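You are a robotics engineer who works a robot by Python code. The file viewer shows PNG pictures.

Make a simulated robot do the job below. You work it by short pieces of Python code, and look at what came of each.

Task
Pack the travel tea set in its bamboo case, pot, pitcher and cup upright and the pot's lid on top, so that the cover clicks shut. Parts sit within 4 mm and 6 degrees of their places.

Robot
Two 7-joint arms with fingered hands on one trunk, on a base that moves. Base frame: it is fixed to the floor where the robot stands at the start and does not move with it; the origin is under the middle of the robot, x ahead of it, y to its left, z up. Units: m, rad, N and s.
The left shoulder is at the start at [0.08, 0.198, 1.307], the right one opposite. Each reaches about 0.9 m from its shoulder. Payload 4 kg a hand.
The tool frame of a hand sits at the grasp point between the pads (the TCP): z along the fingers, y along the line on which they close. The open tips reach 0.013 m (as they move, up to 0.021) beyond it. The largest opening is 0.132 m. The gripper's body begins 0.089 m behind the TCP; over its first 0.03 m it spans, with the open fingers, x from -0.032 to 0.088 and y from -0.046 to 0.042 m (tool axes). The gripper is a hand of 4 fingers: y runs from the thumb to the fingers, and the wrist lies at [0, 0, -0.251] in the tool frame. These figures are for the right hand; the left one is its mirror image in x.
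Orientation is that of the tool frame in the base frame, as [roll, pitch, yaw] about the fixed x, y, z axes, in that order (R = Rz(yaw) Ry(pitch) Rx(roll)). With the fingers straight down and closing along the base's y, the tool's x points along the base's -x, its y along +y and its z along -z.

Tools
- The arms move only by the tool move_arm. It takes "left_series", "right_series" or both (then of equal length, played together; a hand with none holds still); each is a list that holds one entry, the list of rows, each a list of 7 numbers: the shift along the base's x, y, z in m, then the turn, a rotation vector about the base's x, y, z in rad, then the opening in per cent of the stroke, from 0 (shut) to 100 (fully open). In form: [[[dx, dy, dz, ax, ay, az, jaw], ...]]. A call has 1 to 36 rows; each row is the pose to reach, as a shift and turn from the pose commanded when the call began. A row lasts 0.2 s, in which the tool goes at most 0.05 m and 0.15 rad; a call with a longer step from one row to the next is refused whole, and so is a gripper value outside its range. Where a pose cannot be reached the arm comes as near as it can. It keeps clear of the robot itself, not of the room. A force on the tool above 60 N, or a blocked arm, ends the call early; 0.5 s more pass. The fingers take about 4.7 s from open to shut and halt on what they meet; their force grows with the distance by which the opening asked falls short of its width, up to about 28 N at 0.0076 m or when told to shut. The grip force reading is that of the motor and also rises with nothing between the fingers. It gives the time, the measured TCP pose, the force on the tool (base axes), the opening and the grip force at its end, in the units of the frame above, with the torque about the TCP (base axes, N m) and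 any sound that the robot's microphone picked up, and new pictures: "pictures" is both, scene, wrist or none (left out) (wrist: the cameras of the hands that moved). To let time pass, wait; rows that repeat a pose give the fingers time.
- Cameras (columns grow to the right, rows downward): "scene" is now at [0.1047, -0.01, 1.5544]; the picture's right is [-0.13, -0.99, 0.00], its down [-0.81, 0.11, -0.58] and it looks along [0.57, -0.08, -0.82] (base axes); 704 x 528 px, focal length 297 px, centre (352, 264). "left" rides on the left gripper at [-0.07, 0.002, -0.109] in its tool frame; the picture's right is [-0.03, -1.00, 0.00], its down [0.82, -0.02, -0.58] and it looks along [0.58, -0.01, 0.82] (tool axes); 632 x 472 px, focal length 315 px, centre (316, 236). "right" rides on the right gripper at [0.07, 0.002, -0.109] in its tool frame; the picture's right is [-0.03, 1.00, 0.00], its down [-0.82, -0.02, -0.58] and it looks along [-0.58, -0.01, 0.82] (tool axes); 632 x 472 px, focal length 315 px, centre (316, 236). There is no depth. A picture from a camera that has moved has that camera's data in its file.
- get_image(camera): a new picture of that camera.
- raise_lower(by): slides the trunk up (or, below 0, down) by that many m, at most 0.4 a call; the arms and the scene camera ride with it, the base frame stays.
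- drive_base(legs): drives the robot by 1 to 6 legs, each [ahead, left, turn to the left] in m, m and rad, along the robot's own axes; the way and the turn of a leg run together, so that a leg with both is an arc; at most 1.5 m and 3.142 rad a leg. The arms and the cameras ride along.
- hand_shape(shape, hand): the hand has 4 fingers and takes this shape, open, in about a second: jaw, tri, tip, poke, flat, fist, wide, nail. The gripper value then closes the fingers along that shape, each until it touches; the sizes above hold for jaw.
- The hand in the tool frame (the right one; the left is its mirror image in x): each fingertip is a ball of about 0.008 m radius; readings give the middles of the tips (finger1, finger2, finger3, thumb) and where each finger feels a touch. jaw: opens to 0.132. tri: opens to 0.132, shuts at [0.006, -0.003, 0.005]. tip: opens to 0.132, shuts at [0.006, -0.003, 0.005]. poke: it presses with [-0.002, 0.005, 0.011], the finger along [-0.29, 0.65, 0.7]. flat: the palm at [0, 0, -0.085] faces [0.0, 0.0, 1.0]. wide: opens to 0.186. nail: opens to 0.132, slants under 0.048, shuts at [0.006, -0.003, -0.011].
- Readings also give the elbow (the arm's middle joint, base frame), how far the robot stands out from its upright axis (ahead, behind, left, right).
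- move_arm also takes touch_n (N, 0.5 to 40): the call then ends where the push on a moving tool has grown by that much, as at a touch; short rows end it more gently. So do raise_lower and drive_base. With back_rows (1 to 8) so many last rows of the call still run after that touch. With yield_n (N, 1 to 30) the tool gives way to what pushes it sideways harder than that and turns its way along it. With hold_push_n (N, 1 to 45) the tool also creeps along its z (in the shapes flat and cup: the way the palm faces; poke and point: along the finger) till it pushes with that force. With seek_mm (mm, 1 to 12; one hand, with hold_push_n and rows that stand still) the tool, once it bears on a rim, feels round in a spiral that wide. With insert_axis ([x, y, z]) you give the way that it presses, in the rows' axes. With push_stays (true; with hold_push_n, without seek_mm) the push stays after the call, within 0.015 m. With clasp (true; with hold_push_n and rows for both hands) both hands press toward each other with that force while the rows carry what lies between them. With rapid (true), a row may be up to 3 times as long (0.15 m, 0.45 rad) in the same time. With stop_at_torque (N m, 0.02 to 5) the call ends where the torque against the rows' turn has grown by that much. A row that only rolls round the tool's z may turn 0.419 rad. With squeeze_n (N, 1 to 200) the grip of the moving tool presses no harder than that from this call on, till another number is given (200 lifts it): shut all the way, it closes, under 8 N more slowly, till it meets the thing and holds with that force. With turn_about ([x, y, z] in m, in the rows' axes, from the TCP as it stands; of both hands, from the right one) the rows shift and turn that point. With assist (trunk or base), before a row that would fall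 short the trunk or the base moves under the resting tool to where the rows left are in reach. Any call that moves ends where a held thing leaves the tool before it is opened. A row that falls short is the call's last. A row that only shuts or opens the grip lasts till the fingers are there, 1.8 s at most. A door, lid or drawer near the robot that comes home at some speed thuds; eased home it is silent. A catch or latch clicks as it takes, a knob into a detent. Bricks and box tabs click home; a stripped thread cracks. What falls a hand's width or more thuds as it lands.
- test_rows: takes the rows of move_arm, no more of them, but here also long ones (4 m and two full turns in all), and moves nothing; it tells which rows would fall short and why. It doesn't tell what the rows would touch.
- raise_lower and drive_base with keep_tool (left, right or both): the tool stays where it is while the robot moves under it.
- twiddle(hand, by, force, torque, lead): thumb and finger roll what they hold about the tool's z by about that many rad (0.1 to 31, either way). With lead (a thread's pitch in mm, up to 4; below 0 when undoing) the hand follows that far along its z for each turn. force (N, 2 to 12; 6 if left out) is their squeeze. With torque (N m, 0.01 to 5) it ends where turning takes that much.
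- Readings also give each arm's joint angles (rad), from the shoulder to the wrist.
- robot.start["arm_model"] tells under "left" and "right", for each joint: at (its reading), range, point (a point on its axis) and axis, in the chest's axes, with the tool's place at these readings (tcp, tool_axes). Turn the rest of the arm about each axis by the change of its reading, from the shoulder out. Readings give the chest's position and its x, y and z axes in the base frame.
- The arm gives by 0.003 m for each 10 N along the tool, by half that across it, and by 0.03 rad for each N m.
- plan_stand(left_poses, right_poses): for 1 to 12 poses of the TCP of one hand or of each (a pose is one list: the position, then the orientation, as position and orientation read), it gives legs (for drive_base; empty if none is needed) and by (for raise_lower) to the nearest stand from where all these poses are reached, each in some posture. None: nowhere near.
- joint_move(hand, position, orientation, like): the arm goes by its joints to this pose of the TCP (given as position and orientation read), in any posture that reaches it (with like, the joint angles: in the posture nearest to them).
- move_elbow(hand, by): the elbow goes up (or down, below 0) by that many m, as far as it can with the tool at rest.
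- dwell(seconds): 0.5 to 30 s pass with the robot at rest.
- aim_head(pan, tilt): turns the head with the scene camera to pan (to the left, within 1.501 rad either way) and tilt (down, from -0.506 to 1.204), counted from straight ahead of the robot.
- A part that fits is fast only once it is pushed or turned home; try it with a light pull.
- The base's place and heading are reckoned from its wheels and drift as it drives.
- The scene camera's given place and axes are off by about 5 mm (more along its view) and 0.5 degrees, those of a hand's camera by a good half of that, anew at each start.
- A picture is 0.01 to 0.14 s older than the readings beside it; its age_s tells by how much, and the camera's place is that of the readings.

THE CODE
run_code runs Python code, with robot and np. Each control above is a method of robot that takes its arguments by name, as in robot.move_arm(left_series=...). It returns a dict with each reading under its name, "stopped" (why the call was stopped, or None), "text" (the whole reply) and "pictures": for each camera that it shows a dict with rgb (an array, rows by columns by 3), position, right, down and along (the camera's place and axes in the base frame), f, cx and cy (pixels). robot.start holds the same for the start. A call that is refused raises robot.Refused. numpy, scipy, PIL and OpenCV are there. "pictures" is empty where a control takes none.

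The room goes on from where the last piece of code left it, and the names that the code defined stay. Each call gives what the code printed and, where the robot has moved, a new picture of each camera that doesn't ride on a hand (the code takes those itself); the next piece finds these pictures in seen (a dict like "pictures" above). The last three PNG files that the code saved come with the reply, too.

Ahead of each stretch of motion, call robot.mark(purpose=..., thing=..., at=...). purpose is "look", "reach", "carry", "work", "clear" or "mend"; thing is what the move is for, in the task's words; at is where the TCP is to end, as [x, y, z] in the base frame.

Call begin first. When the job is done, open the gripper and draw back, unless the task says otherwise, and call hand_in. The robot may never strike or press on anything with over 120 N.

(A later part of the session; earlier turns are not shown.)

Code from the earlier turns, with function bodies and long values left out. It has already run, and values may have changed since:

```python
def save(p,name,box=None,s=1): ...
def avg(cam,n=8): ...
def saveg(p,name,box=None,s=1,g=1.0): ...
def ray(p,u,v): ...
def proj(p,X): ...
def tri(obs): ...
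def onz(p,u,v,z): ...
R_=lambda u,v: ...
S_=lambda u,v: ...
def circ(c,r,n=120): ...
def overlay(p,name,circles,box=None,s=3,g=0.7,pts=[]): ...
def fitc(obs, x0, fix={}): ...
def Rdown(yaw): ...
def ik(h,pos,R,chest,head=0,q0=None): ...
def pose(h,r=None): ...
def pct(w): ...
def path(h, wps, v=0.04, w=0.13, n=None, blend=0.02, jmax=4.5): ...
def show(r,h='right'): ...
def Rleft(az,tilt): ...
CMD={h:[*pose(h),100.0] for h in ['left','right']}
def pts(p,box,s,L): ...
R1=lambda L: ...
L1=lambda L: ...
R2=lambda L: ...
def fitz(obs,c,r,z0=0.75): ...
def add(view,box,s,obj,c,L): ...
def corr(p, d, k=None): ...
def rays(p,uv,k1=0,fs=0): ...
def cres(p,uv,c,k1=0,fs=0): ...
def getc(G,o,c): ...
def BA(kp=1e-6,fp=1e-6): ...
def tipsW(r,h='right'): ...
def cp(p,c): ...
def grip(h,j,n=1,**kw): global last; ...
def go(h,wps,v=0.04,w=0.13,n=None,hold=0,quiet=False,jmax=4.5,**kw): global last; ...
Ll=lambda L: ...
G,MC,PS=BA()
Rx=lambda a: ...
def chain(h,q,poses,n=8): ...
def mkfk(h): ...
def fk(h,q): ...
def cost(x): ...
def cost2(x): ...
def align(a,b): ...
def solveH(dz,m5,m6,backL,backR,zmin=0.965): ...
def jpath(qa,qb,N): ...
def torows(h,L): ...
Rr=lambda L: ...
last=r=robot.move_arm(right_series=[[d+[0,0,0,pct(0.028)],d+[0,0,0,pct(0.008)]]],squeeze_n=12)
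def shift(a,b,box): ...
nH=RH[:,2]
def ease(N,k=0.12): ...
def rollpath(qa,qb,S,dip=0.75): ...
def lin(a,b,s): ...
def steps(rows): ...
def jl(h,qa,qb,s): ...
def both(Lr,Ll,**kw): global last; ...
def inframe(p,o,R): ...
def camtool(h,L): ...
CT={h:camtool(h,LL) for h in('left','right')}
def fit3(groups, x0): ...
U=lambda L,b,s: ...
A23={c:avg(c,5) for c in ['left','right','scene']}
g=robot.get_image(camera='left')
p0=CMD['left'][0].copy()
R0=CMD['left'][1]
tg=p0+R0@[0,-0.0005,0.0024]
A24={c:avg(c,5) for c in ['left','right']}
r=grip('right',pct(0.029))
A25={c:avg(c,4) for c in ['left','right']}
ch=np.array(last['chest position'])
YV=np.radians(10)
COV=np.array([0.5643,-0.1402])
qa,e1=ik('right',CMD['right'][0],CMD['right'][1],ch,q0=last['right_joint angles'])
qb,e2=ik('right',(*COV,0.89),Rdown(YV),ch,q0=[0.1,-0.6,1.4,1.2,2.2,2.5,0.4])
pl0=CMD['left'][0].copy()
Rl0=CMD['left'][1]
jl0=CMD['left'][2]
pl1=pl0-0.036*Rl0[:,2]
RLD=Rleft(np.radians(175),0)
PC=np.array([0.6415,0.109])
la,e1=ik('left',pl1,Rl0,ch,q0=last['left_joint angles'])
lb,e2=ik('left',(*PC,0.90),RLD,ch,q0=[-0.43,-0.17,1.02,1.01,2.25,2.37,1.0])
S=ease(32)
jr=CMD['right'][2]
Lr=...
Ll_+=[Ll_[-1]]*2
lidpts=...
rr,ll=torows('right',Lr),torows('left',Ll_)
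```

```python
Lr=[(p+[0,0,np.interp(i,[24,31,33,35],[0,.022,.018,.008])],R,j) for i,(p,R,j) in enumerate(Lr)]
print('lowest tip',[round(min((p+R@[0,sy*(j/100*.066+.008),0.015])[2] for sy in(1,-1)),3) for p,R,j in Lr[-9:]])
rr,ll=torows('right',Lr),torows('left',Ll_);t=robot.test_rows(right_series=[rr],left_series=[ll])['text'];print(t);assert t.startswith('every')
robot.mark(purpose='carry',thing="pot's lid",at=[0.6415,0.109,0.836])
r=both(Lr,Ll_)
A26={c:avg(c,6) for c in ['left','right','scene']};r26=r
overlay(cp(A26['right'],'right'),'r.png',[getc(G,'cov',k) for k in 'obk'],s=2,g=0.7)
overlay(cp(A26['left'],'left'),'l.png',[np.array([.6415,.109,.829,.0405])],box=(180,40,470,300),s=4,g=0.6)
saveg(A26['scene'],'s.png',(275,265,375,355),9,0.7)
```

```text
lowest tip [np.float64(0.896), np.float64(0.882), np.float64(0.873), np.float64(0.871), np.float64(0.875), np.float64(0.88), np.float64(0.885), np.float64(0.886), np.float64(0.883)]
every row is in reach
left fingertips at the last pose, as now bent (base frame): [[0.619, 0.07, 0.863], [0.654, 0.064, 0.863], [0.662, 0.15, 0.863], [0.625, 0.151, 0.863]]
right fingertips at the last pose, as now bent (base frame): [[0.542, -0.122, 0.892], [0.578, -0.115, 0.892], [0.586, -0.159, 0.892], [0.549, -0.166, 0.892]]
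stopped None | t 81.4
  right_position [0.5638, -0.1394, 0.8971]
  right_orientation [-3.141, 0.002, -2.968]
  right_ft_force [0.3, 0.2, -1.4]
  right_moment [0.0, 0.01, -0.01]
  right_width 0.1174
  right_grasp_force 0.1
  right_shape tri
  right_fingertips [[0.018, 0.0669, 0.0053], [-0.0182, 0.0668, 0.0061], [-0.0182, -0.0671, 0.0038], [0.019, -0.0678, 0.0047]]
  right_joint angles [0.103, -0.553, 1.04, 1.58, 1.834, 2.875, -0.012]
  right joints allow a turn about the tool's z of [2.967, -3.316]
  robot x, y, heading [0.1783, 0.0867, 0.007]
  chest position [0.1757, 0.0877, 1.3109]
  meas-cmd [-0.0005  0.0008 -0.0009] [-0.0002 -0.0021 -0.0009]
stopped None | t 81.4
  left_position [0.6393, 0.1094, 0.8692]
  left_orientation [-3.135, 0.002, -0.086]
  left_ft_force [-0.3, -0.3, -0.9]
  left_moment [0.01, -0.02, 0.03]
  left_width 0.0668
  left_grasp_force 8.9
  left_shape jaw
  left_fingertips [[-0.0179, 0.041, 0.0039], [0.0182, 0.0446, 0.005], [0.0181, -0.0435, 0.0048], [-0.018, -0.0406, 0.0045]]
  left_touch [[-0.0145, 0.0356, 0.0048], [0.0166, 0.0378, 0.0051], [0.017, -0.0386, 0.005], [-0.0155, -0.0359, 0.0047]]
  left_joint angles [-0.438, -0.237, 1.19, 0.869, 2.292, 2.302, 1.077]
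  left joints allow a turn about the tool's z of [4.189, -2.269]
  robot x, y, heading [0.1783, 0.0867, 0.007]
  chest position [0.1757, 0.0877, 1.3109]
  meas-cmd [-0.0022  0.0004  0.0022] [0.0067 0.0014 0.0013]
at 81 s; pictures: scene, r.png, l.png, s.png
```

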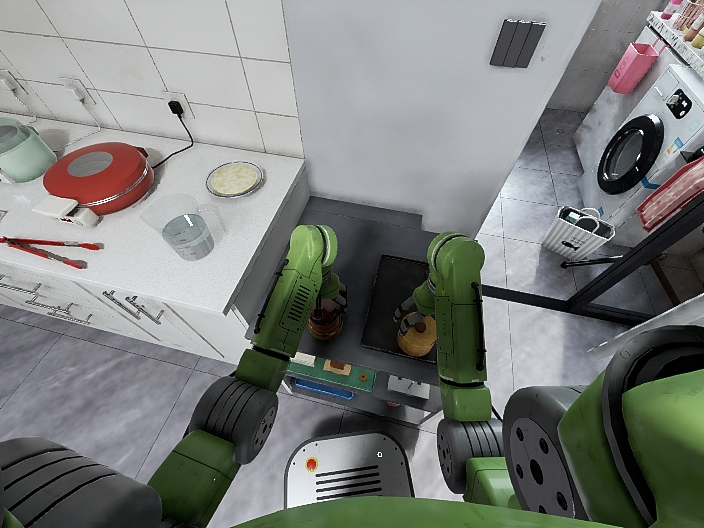

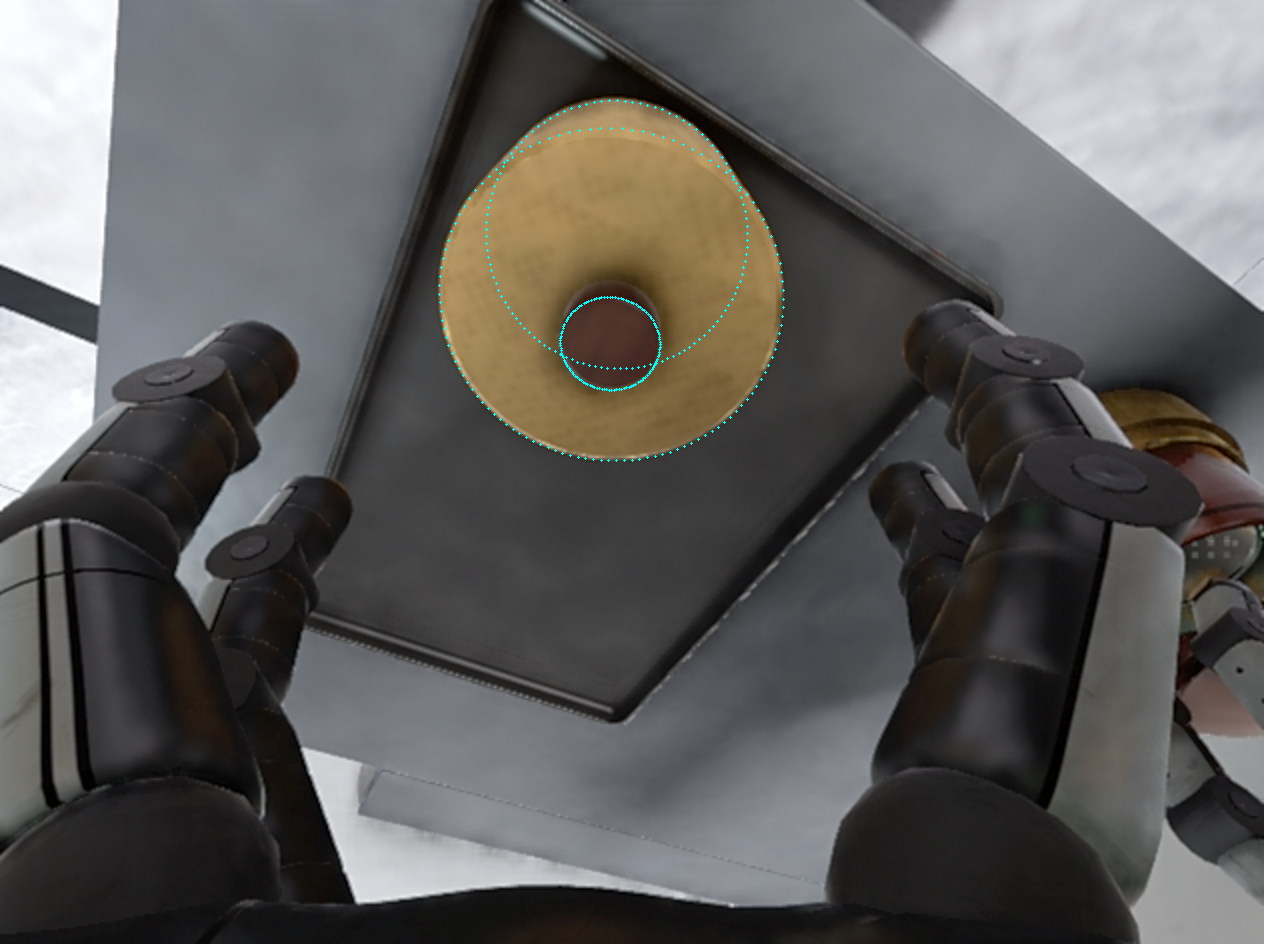

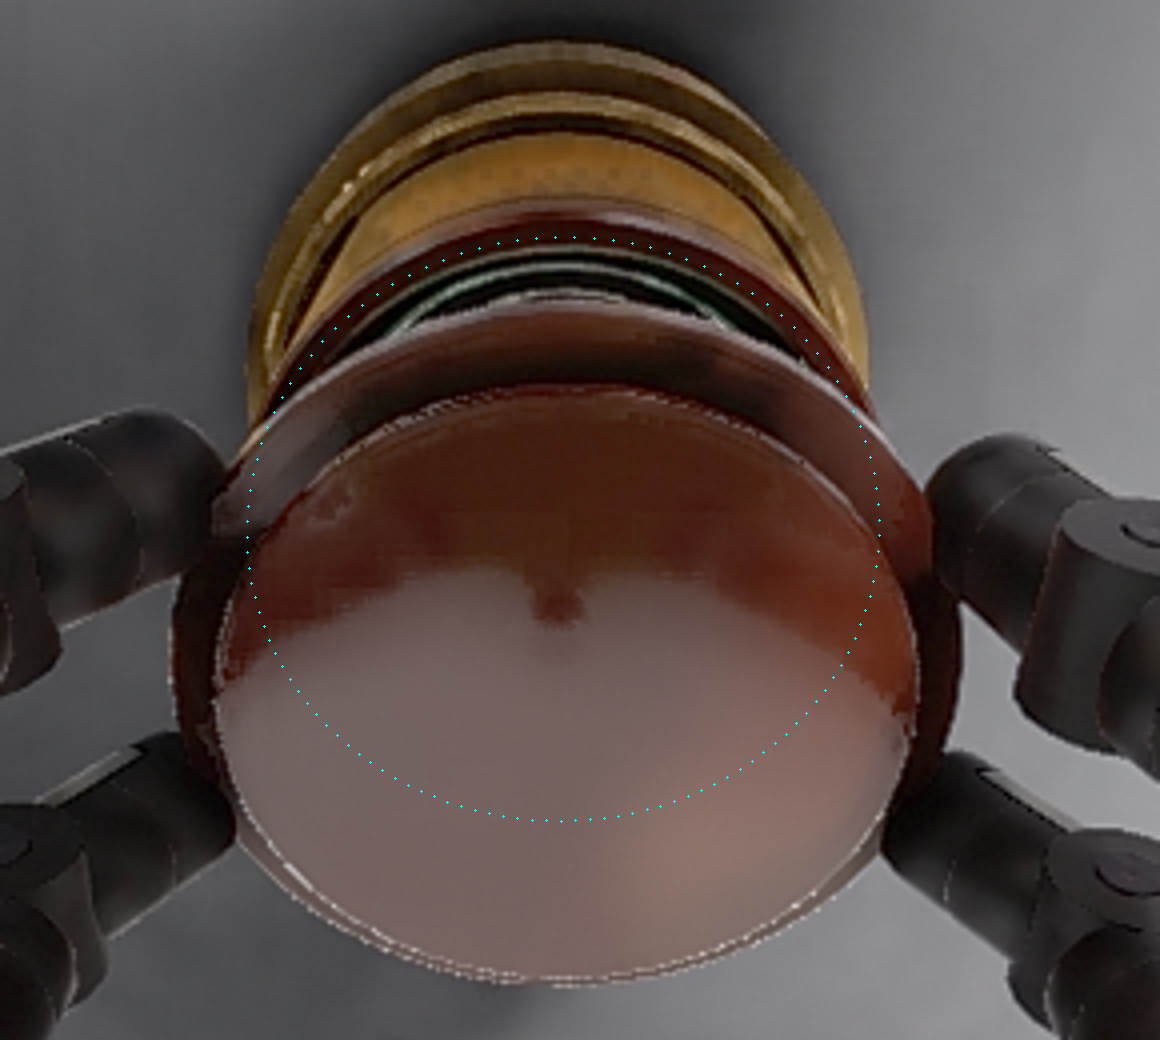

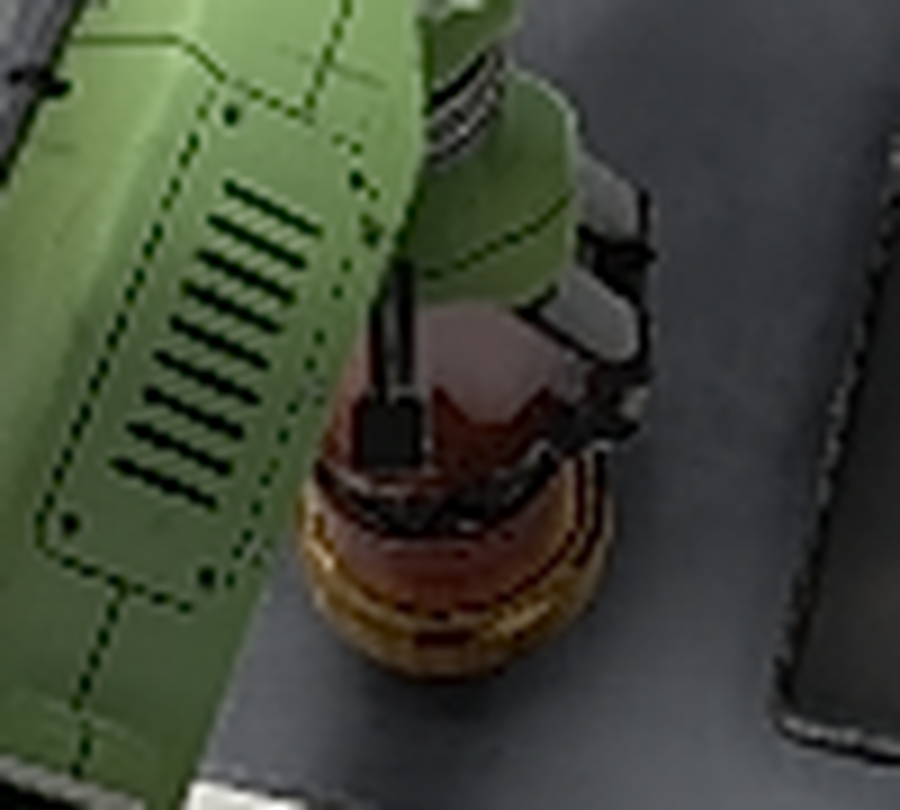

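```python
pl=cp(A26['left'],'left');Ll=lambda L:pts(pl,(180,40),4,L)
fl=[(169,650),(965,650),(565,317),(565,989),(240,850),(885,840),(400,962),(740,958),(260,452),(880,465)]
c,_=fitc(Ll(fl),[.64,.11,.865,.04],{3:.0404});print('lid',c,_)
print(fit3([(CT['left'],U(fl,(180,40),4),.0404,0),(CT['left'],U([(214,690),(920,690),(565,400),(565,979),(300,885),(830,885),(335,465),(800,462)],(180,40),4),None,None)],[0,0,.004,0,0,.035,-.004]))
for z in (0.829,0.832):
    print(z,'pot out',fitc(Ll([(565,212),(400,250),(285,368),(720,245),(840,360),(875,425)]),[.64,.11,z,.04],{2:z,3:.0403}))
    print('pot in',fitc(Ll([(565,251),(430,285),(700,285),(770,330)]),[.64,.11,z,.04],{2:z,3:.0363}))
print('case',fitc(Ll([(560,58),(247,380),(870,370),(330,165),(790,170)]),[.64,.11,.774,.05],{2:.775}))
```

```text
lid [0.6402 0.1086 0.866  0.0404] 0.0004924592594436785
(array([ 0.0007, -0.    ,  0.0014, -0.008 , -0.0308,  0.0355, -0.0034]), np.float64(0.9613417814722973))
0.829 pot out (array([0.6384, 0.1093, 0.829 , 0.0403]), np.float64(0.0002664693648306503))
pot in (array([0.6389, 0.1093, 0.829 , 0.0363]), np.float64(0.00013786249955423014))
0.832 pot out (array([0.6381, 0.1092, 0.832 , 0.0403]), np.float64(0.00027741737412938043))
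pot in (array([0.6383, 0.1092, 0.832 , 0.0363]), np.float64(0.00013648992419538602))
case (array([0.6396, 0.109 , 0.775 , 0.0503]), np.float64(0.0003483540182212673))
at 81 s; pictures: none, as the robot has not moved
```

```python
xy=CMD['left'][0][:2]+[-0.0011,0.0006]
r=go('left',[((*xy,0.855),None,None),((*xy,0.831),None,None)],v=0.004,touch_n=3.5)
A27={c:avg(c,5) for c in ['left','right','scene']};r27=r
overlay(cp(A27['left'],'left'),'l.png',[],box=(180,40,470,300),s=4,g=0.6)
saveg(A27['scene'],'s.png',(275,265,375,355),9,0.7)
saveg(A27['right'],'r.png',(540,180,632,360),6,0.6)
```

```text
stopped stopped in row 11 (left hand): the force on the tool changed by as much as was asked; the commanded pose now lies on the row's line, as far along as the tool got | t 84.2
  left_position [0.639, 0.1092, 0.8391]
  left_orientation [-3.133, 0.002, -0.086]
  left_ft_force [-1.8, 1.3, -0.4]
  left_moment [0.02, -0.01, 0.0]
  left_width 0.0668
  left_grasp_force 9.3
  left_shape jaw
  left_fingertips [[-0.0179, 0.041, 0.0039], [0.0183, 0.0429, 0.0042], [0.0181, -0.0435, 0.0048], [-0.018, -0.0406, 0.0045]]
  left_touch [[-0.0146, 0.0355, 0.0057], [0.0176, 0.0383, 0.0051], [0.0171, -0.0379, 0.006], [-0.0159, -0.0349, 0.0053]]
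  left_joint angles [-0.44, -0.215, 1.096, 0.888, 2.349, 2.213, 1.136]
  left joints allow a turn about the tool's z of [4.363, -2.094]
  robot x, y, heading [0.1783, 0.0867, 0.007]
  chest position [0.1759, 0.0879, 1.3109]
  stopped in row 11 (left hand) the force on the tool changed by as much as was asked; the commanded pose now lies on the row's line, as far along as the tool got
  meas-cmd [-0.0014 -0.0004 -0.    ] [0.0087 0.0013 0.0013]
at 84 s; pictures: scene, l.png, s.png, r.png
```

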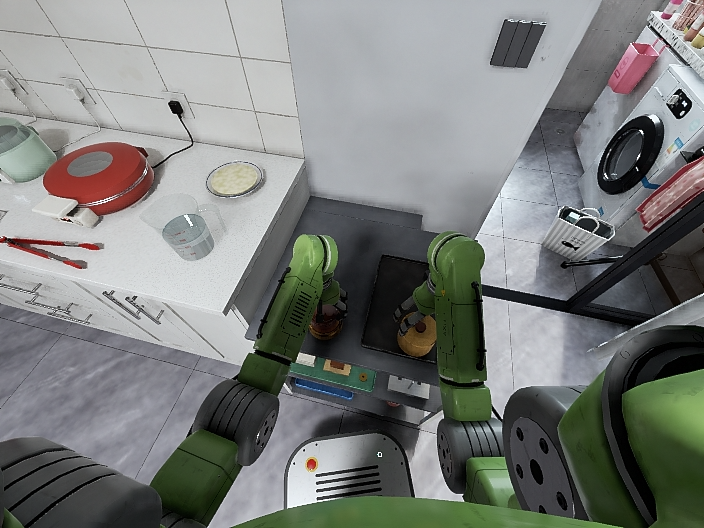

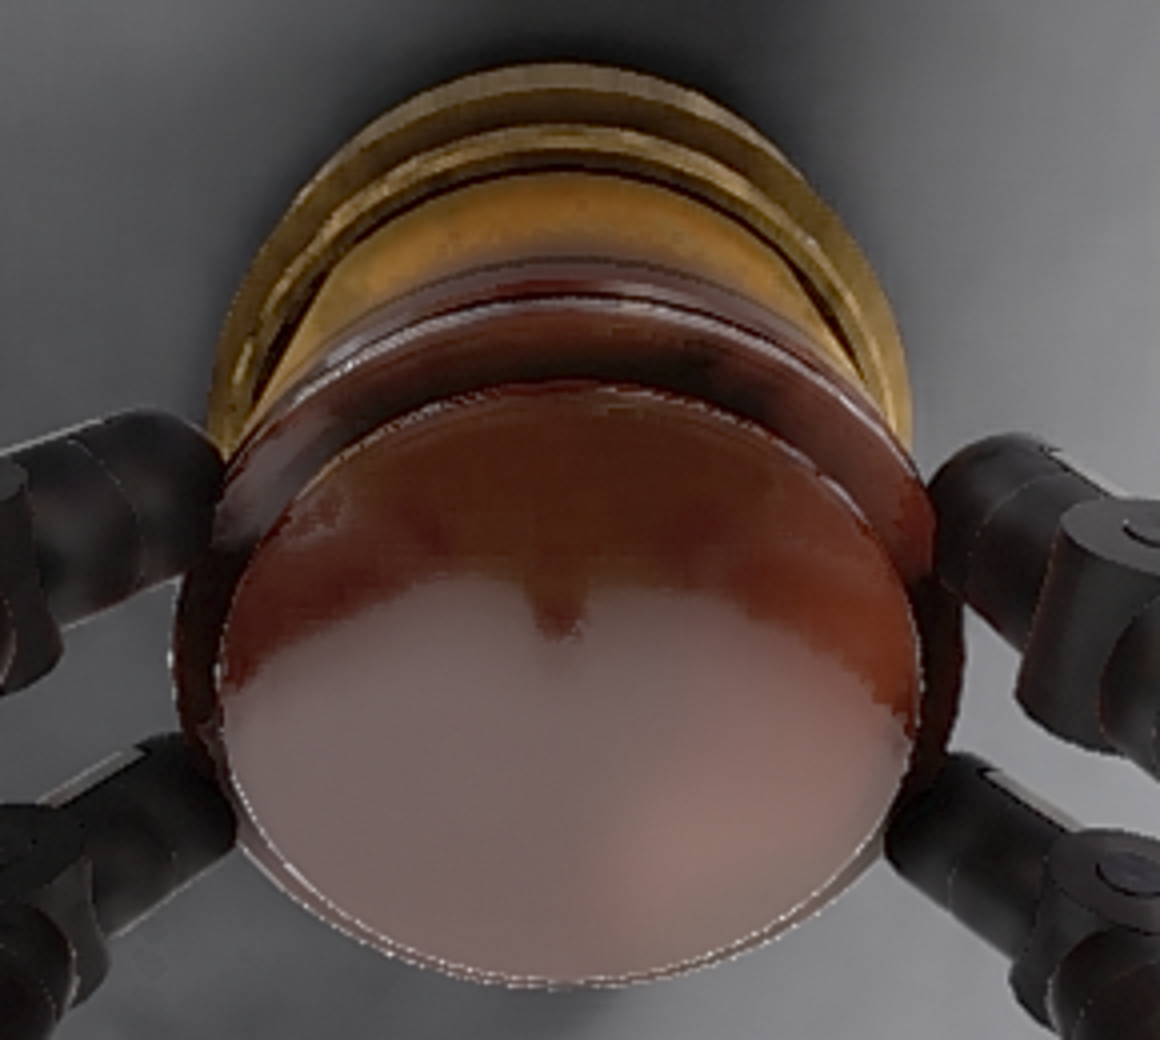

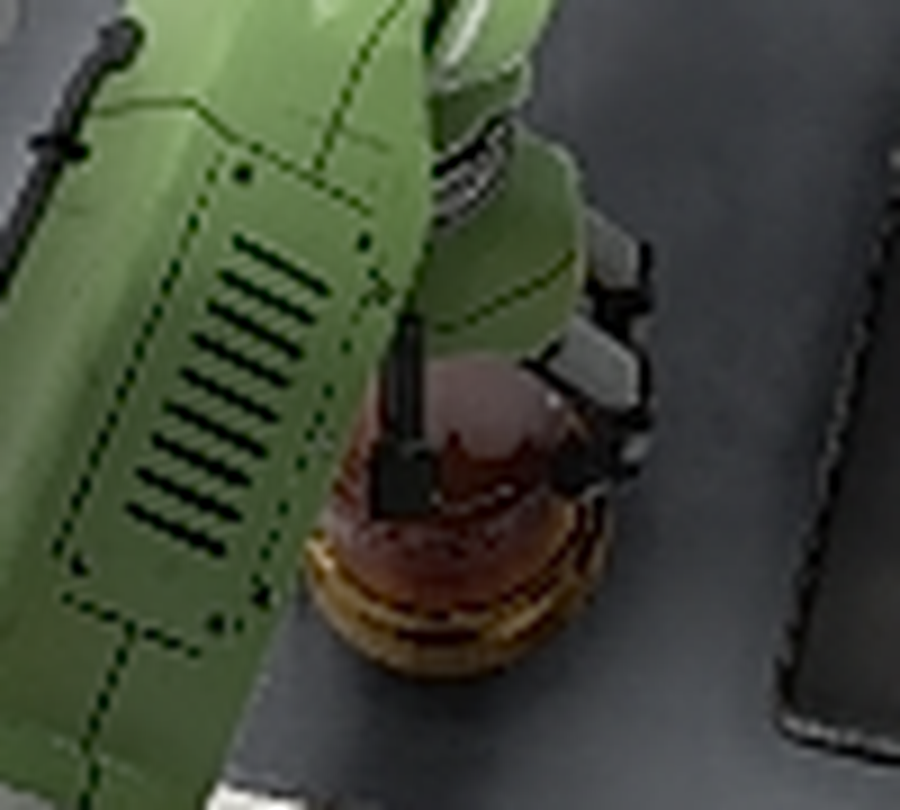

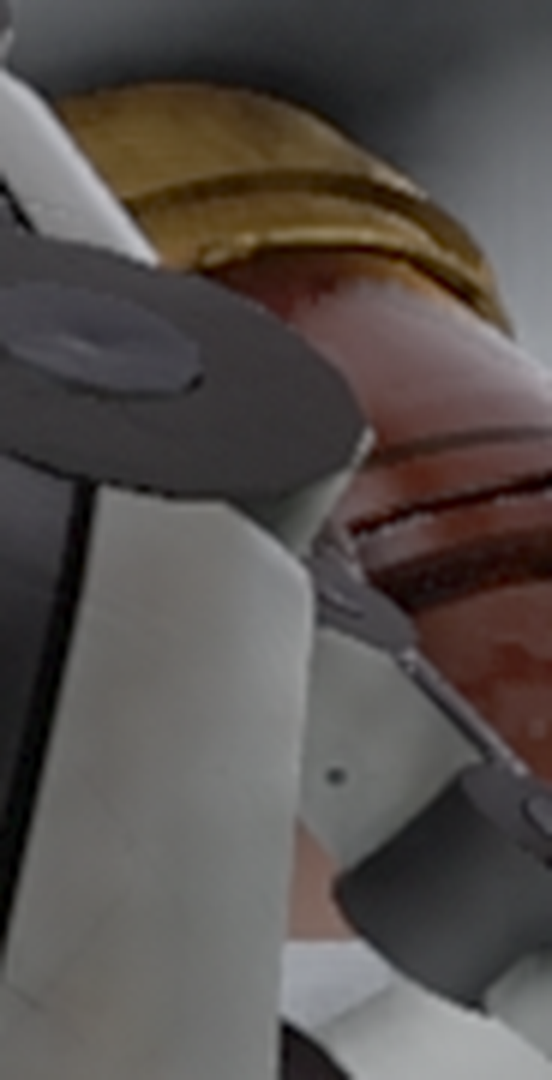

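```python
robot.mark(purpose='clear',thing="pot's lid",at=[0.495,0.24,0.91])
r=grip('left',pct(0.084))
A28={c:avg(c,6) for c in ['left','right']};r28=r
overlay(cp(A28['left'],'left'),'l.png',[],box=(180,40,470,300),s=4,g=0.6)
saveg(A28['right'],'r.png',(540,180,632,360),6,0.6)
overlay(cp(A28['right'],'right'),'r2.png',[getc(G,'cov',k) for k in 'obk'],box=(200,30,410,245),s=5,g=0.9)
```

```text
stopped None | t 85.4
  left_position [0.6387, 0.1087, 0.84]
  left_orientation [-3.135, 0.0, -0.086]
  left_ft_force [-0.8, -0.5, -0.3]
  left_mean force [-0.01, 0.2, -0.14]
  left_moment [0.03, -0.02, 0.0]
  left_width 0.0826
  left_grasp_force 0.2
  left_shape jaw
  left_fingertips [[-0.0184, 0.0496, 0.0041], [0.0189, 0.0501, 0.0053], [0.0173, -0.0497, 0.0046], [-0.0184, -0.0507, 0.0052]]
  left_joint angles [-0.438, -0.216, 1.094, 0.888, 2.351, 2.21, 1.136]
  left joints allow a turn about the tool's z of [4.363, -2.094]
  robot x, y, heading [0.1783, 0.0867, 0.007]
  chest position [0.1756, 0.0877, 1.3109]
at 85 s; pictures: scene, l.png, r.png, r2.png
```

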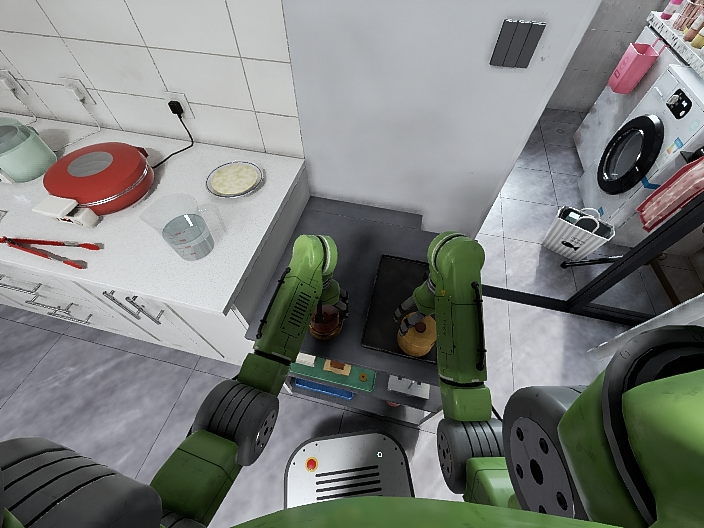

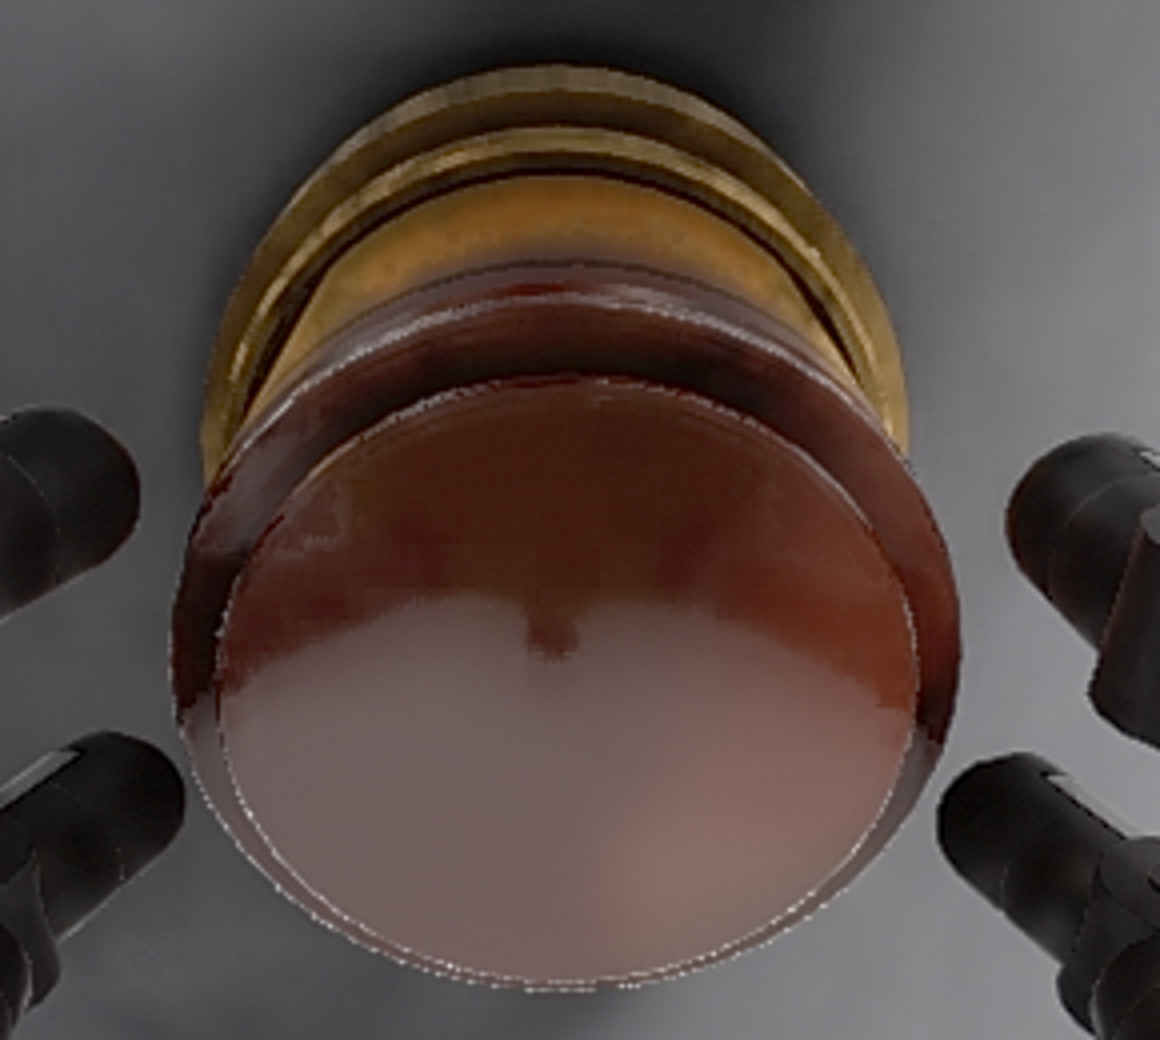

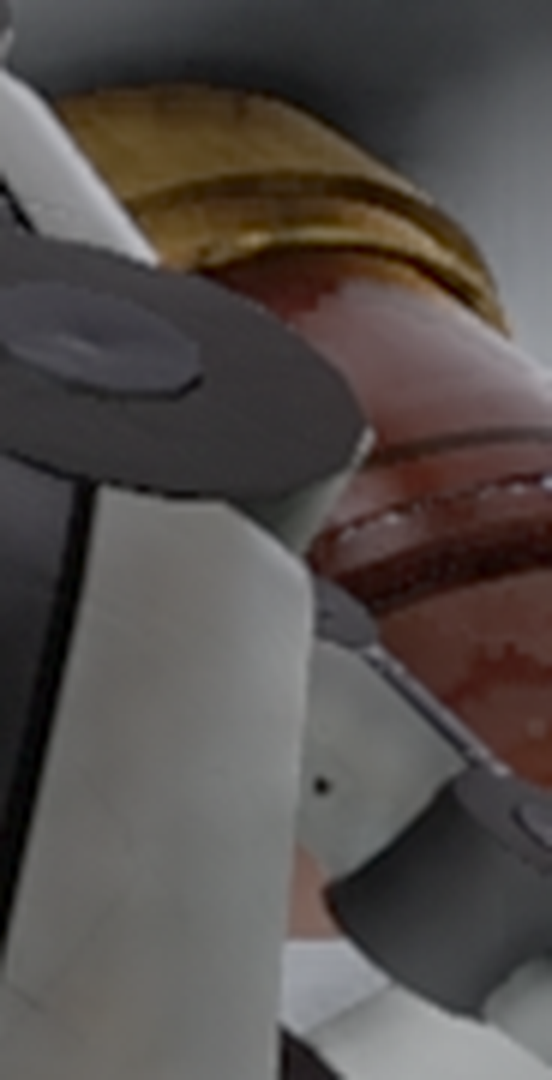

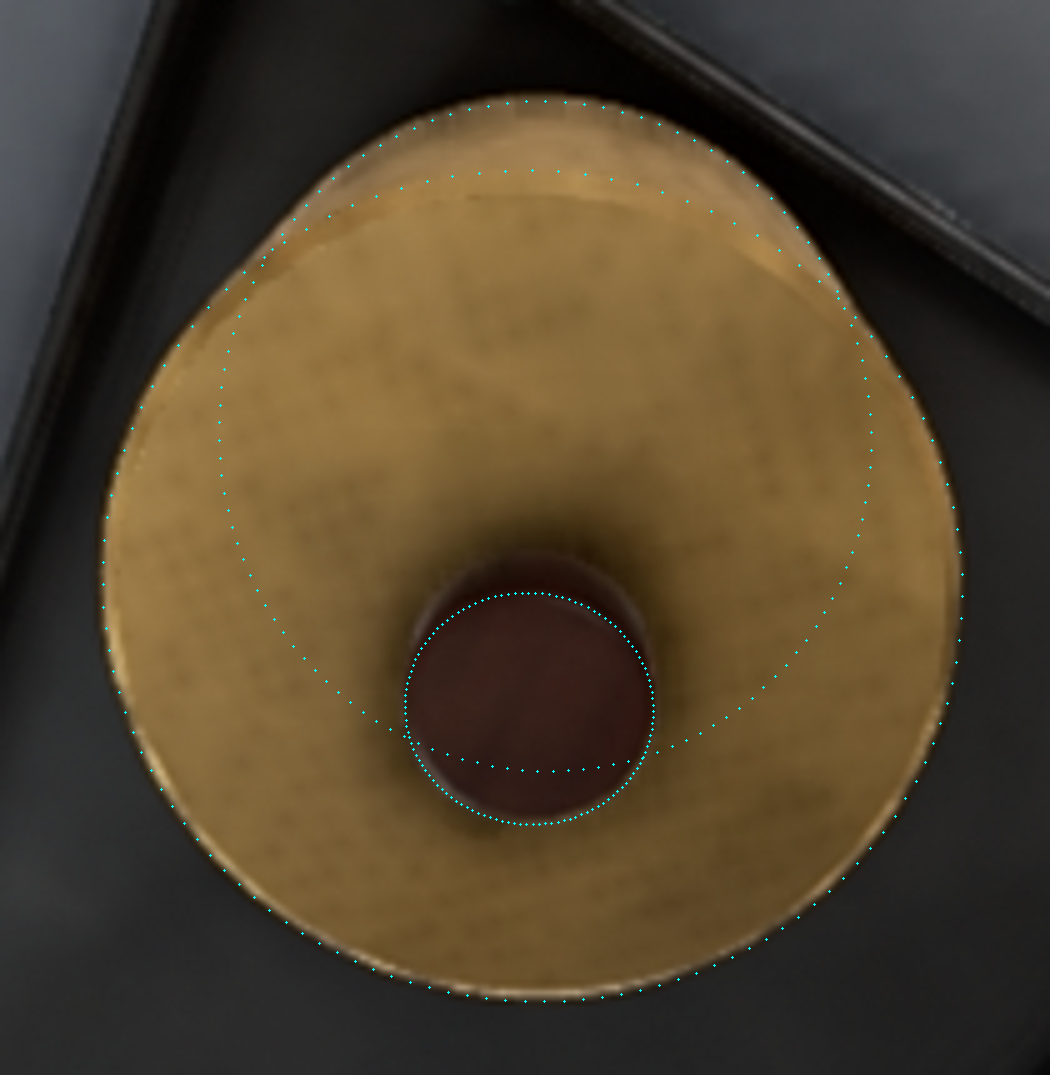

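```python
p0=CMD['left'][0]
wl=[(p0+[0,0,0.038],None,None),((0.497,0.243,0.908),Rleft(np.radians(136),np.radians(19)),pct(0.11))]
wr=[((0.5642,-0.1405,0.814),None,pct(0.112))]
ll,el=path('left',wl,v=0.028);rr,er=path('right',wr,v=0.01,n=len(ll))
t=robot.test_rows(right_series=[rr],left_series=[ll])['text'];print(len(ll),t);assert t.startswith('every')
robot.mark(purpose='reach',thing='cover',at=[0.564,-0.14,0.814])
last=r=robot.move_arm(right_series=[rr],left_series=[ll]);show(r);show(r,'left');assert not r['stopped']
CMD['left']=el;CMD['right']=er
A29={c:avg(c,6) for c in ['left','right']};r29=r
overlay(cp(A29['left'],'left'),'l.png',[],box=(240,170,410,320),s=7,g=0.55)
overlay(cp(A29['right'],'right'),'r.png',[getc(G,'cov',k) for k in 'obk'],s=2,g=0.8,pts=tipsW(r))
```

```text
11 every row is in reach
left fingertips at the last pose, as now bent (base frame): [[0.45, 0.218, 0.897], [0.474, 0.194, 0.909], [0.544, 0.266, 0.91], [0.519, 0.29, 0.898]]
right fingertips at the last pose, as now bent (base frame): [[0.534, -0.078, 0.808], [0.569, -0.071, 0.807], [0.593, -0.203, 0.809], [0.556, -0.21, 0.808]]
stopped None | t 88.7
  right_position [0.5626, -0.1402, 0.8134]
  right_orientation [-3.14, 0.002, -2.968]
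  right_ft_force [-0.4, 0.3, -0.1]
  right_moment [0.0, 0.04, 0.02]
  right_width 0.1116
  right_grasp_force 0.1
  right_shape tri
  right_fingertips [[0.018, 0.0643, 0.004], [-0.018, 0.0642, 0.0048], [-0.0173, -0.0645, 0.0046], [0.0186, -0.0637, 0.0054]]
  right_joint angles [0.105, -0.492, 0.801, 1.56, 2.246, 2.379, 0.4]
  right joints allow a turn about the tool's z of [2.793, -3.665]
  robot x, y, heading [0.1783, 0.0867, 0.007]
  chest position [0.1746, 0.0892, 1.3074]
stopped None | t 88.7
  left_position [0.4939, 0.2435, 0.9073]
  left_orientation [-3.14, -0.329, -0.764]
  left_ft_force [-0.3, -0.3, 0.3]
  left_moment [0.01, 0.04, 0.02]
  left_width 0.109
  left_grasp_force 0.0
  left_shape jaw
  left_fingertips [[-0.0175, 0.0631, 0.0058], [0.0181, 0.0633, 0.0049], [0.0175, -0.0631, 0.0056], [-0.0175, -0.0625, 0.005]]
  left_joint angles [0.072, -1.162, 1.171, 1.92, 2.67, 2.098, 0.073]
  left joints allow a turn about the tool's z of [2.967, -3.142]
  robot x, y, heading [0.1783, 0.0867, 0.007]
  chest position [0.1746, 0.0892, 1.3074]
at 89 s; pictures: scene, l.png, r.png
```

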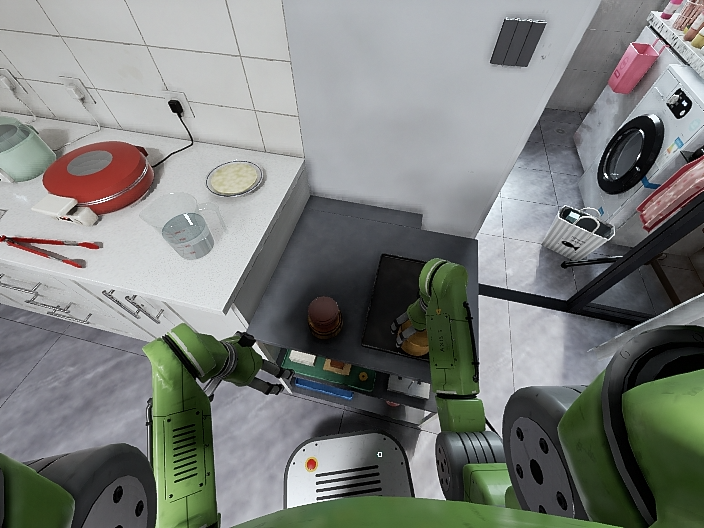

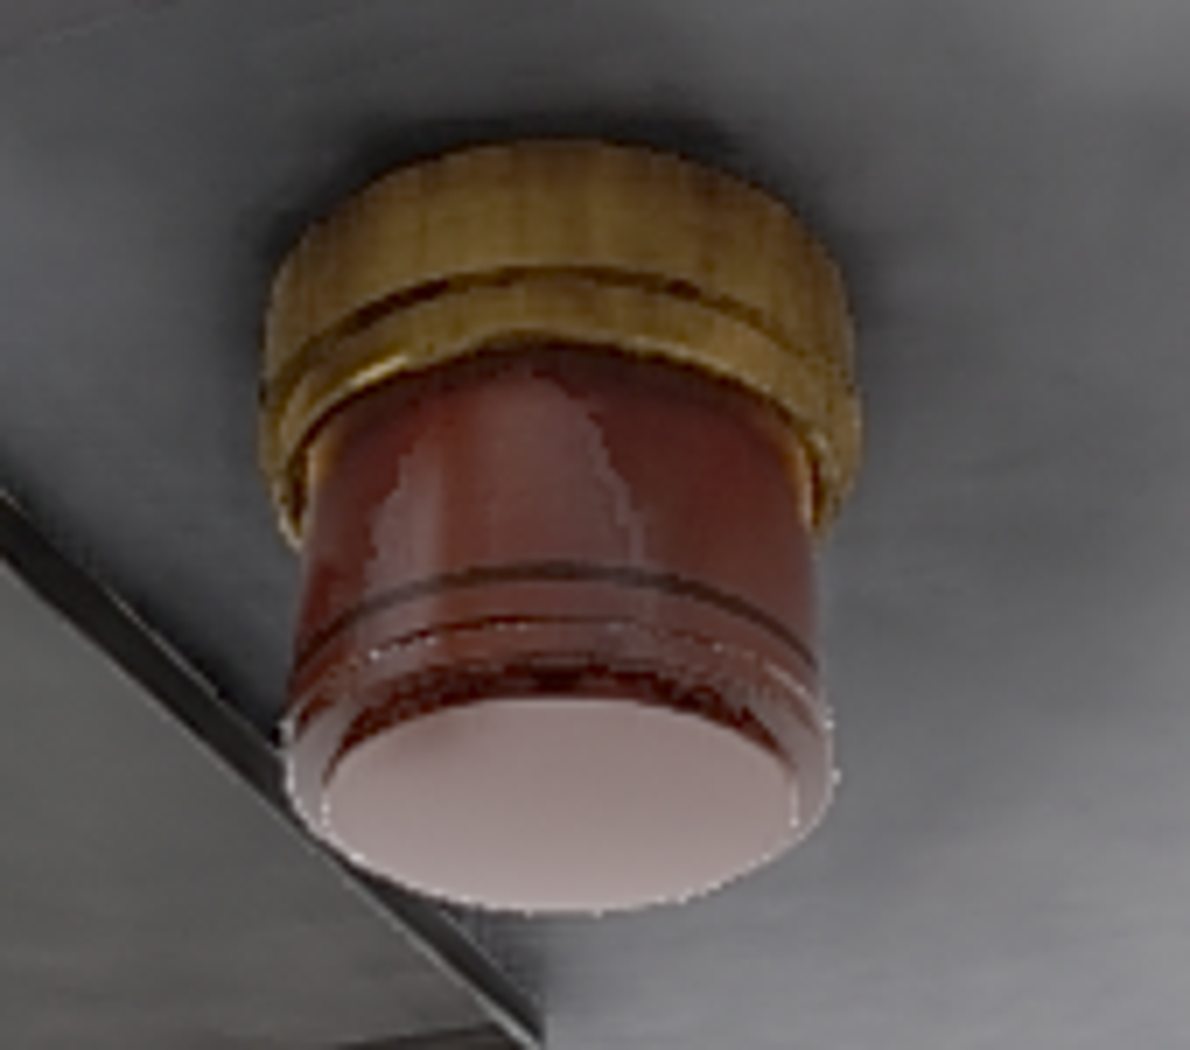

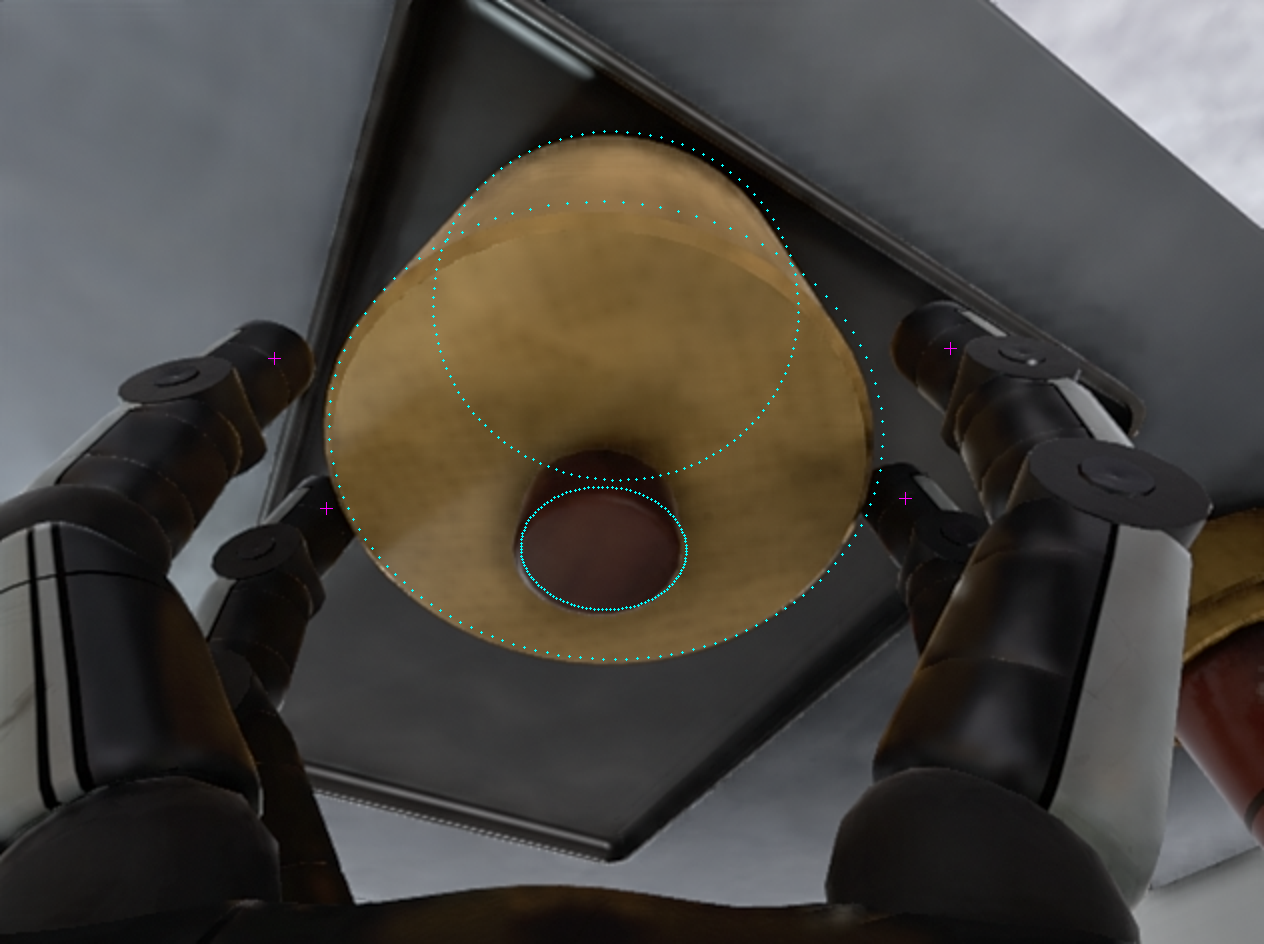

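```python
r=grip('right',pct(0.078),squeeze_n=20)
A30={c:avg(c,4) for c in ['right']};r30=r
overlay(cp(A30['right'],'right'),'r.png',[],box=(130,40,470,350),s=3,g=0.8)
```

```text
stopped None | t 89.9
  right_position [0.5627, -0.1402, 0.8135]
  right_orientation [-3.14, 0.002, -2.968]
  right_ft_force [-0.1, 0.0, 1.2]
  right_mean force [0.32, 0.09, 0.27]
  right_moment [0.03, 0.03, 0.02]
  right_width 0.0887
  right_grasp_force 20.2
  right_shape tri
  right_fingertips [[0.0182, 0.0501, 0.0054], [-0.0184, 0.0501, 0.005], [-0.0185, -0.054, 0.0058], [0.0191, -0.0525, 0.006]]
  right_touch [[0.0159, 0.044, 0.0057], [-0.0173, 0.0453, 0.0052], [-0.0155, -0.05, 0.0046], [0.0175, -0.0476, 0.0042]]
  right_joint angles [0.103, -0.492, 0.801, 1.56, 2.244, 2.381, 0.4]
  right joints allow a turn about the tool's z of [2.793, -3.665]
  robot x, y, heading [0.1783, 0.0867, 0.007]
  chest position [0.1747, 0.0892, 1.3074]
at 90 s; pictures: scene, r.png
```

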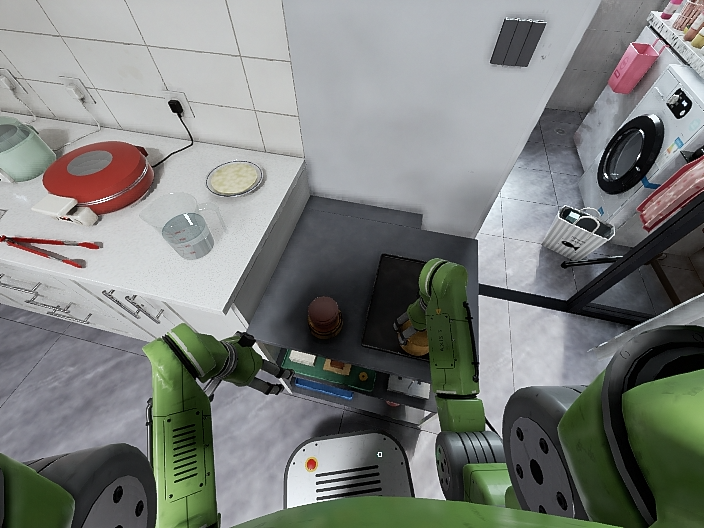

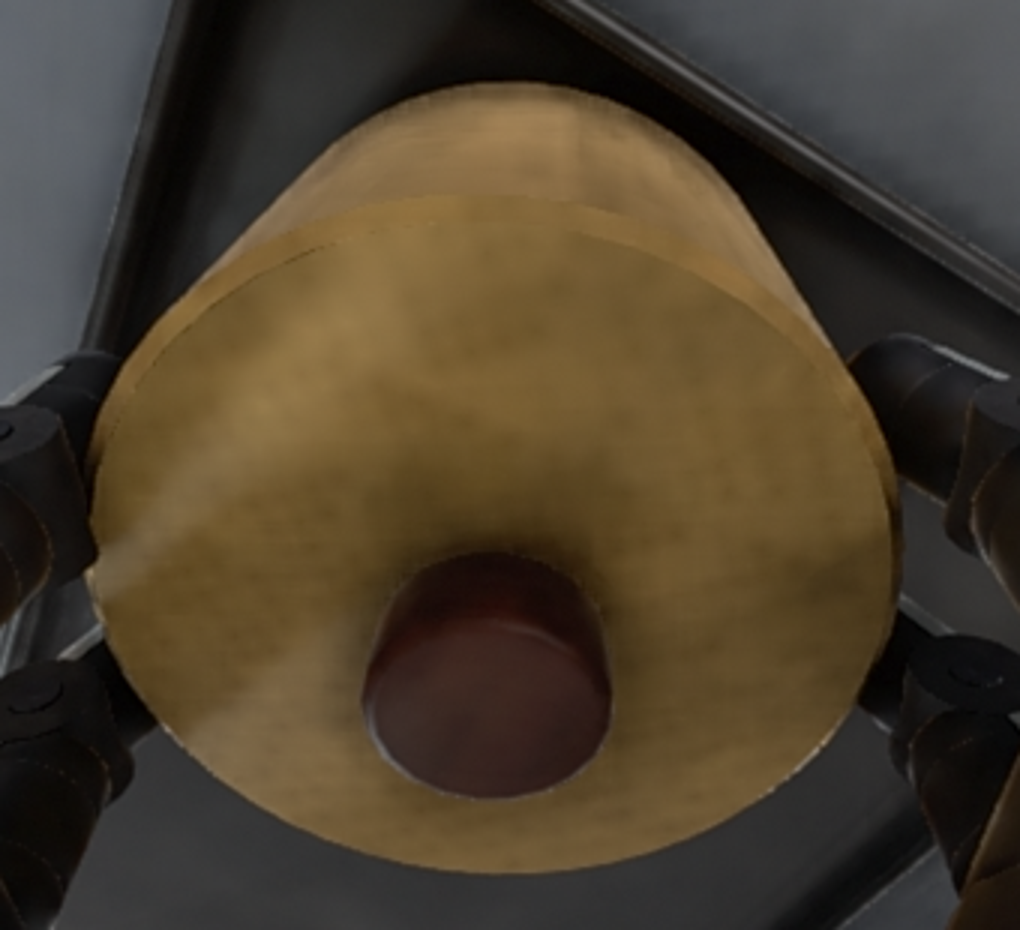

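```python
wp=[((0.5645,-0.140,0.845),None,None),((0.578,-0.10,0.905),None,None),((0.612,0.01,0.926),None,None),((0.642,0.1107,0.924),None,None),((0.642,0.1107,0.906),None,None)]
rr,_=path('right',wp,v=0.03);t=robot.test_rows(right_series=[rr])['text'];print(t);assert t.startswith('every')
robot.mark(purpose='carry',thing='cover',at=[0.642,0.111,0.835])
r=go('right',wp,v=0.03)
A31={c:avg(c,6) for c in ['left','right']};r31=r
overlay(cp(A31['right'],'right'),'r.png',[getc(G,'bas','S')],box=(170,20,440,200),s=5,g=0.7)
overlay(cp(A31['left'],'left'),'l.png',[],box=(240,170,410,370),s=6,g=0.55)
```

```text
every row is in reach
right fingertips at the last pose, as now bent (base frame): [[0.615, 0.157, 0.9], [0.65, 0.163, 0.9], [0.668, 0.061, 0.901], [0.631, 0.055, 0.899]]
stopped None | t 93.1
  right_position [0.6412, 0.1115, 0.9056]
  right_orientation [-3.14, 0.002, -2.968]
  right_ft_force [-0.1, 0.0, -1.5]
  right_moment [0.0, -0.04, 0.03]
  right_width 0.0871
  right_grasp_force 20.0
  right_shape tri
  right_fingertips [[0.0182, 0.0501, 0.0054], [-0.0184, 0.0501, 0.005], [-0.0185, -0.054, 0.0058], [0.0191, -0.0525, 0.006]]
  right_touch [[0.016, 0.0445, 0.0045], [-0.017, 0.045, 0.0048], [-0.0165, -0.0501, 0.0046], [0.018, -0.0476, 0.0042]]
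  right_joint angles [-0.518, 0.045, 0.775, 1.222, 1.915, 2.784, 0.691]
  right joints allow a turn about the tool's z of [2.269, -4.189]
  robot x, y, heading [0.1783, 0.0867, 0.007]
  chest position [0.1756, 0.0888, 1.3065]
  meas-cmd [-0.0008  0.0008 -0.0004] [-0.0012 -0.0022 -0.0009]
at 93 s; pictures: scene, r.png, l.png
```

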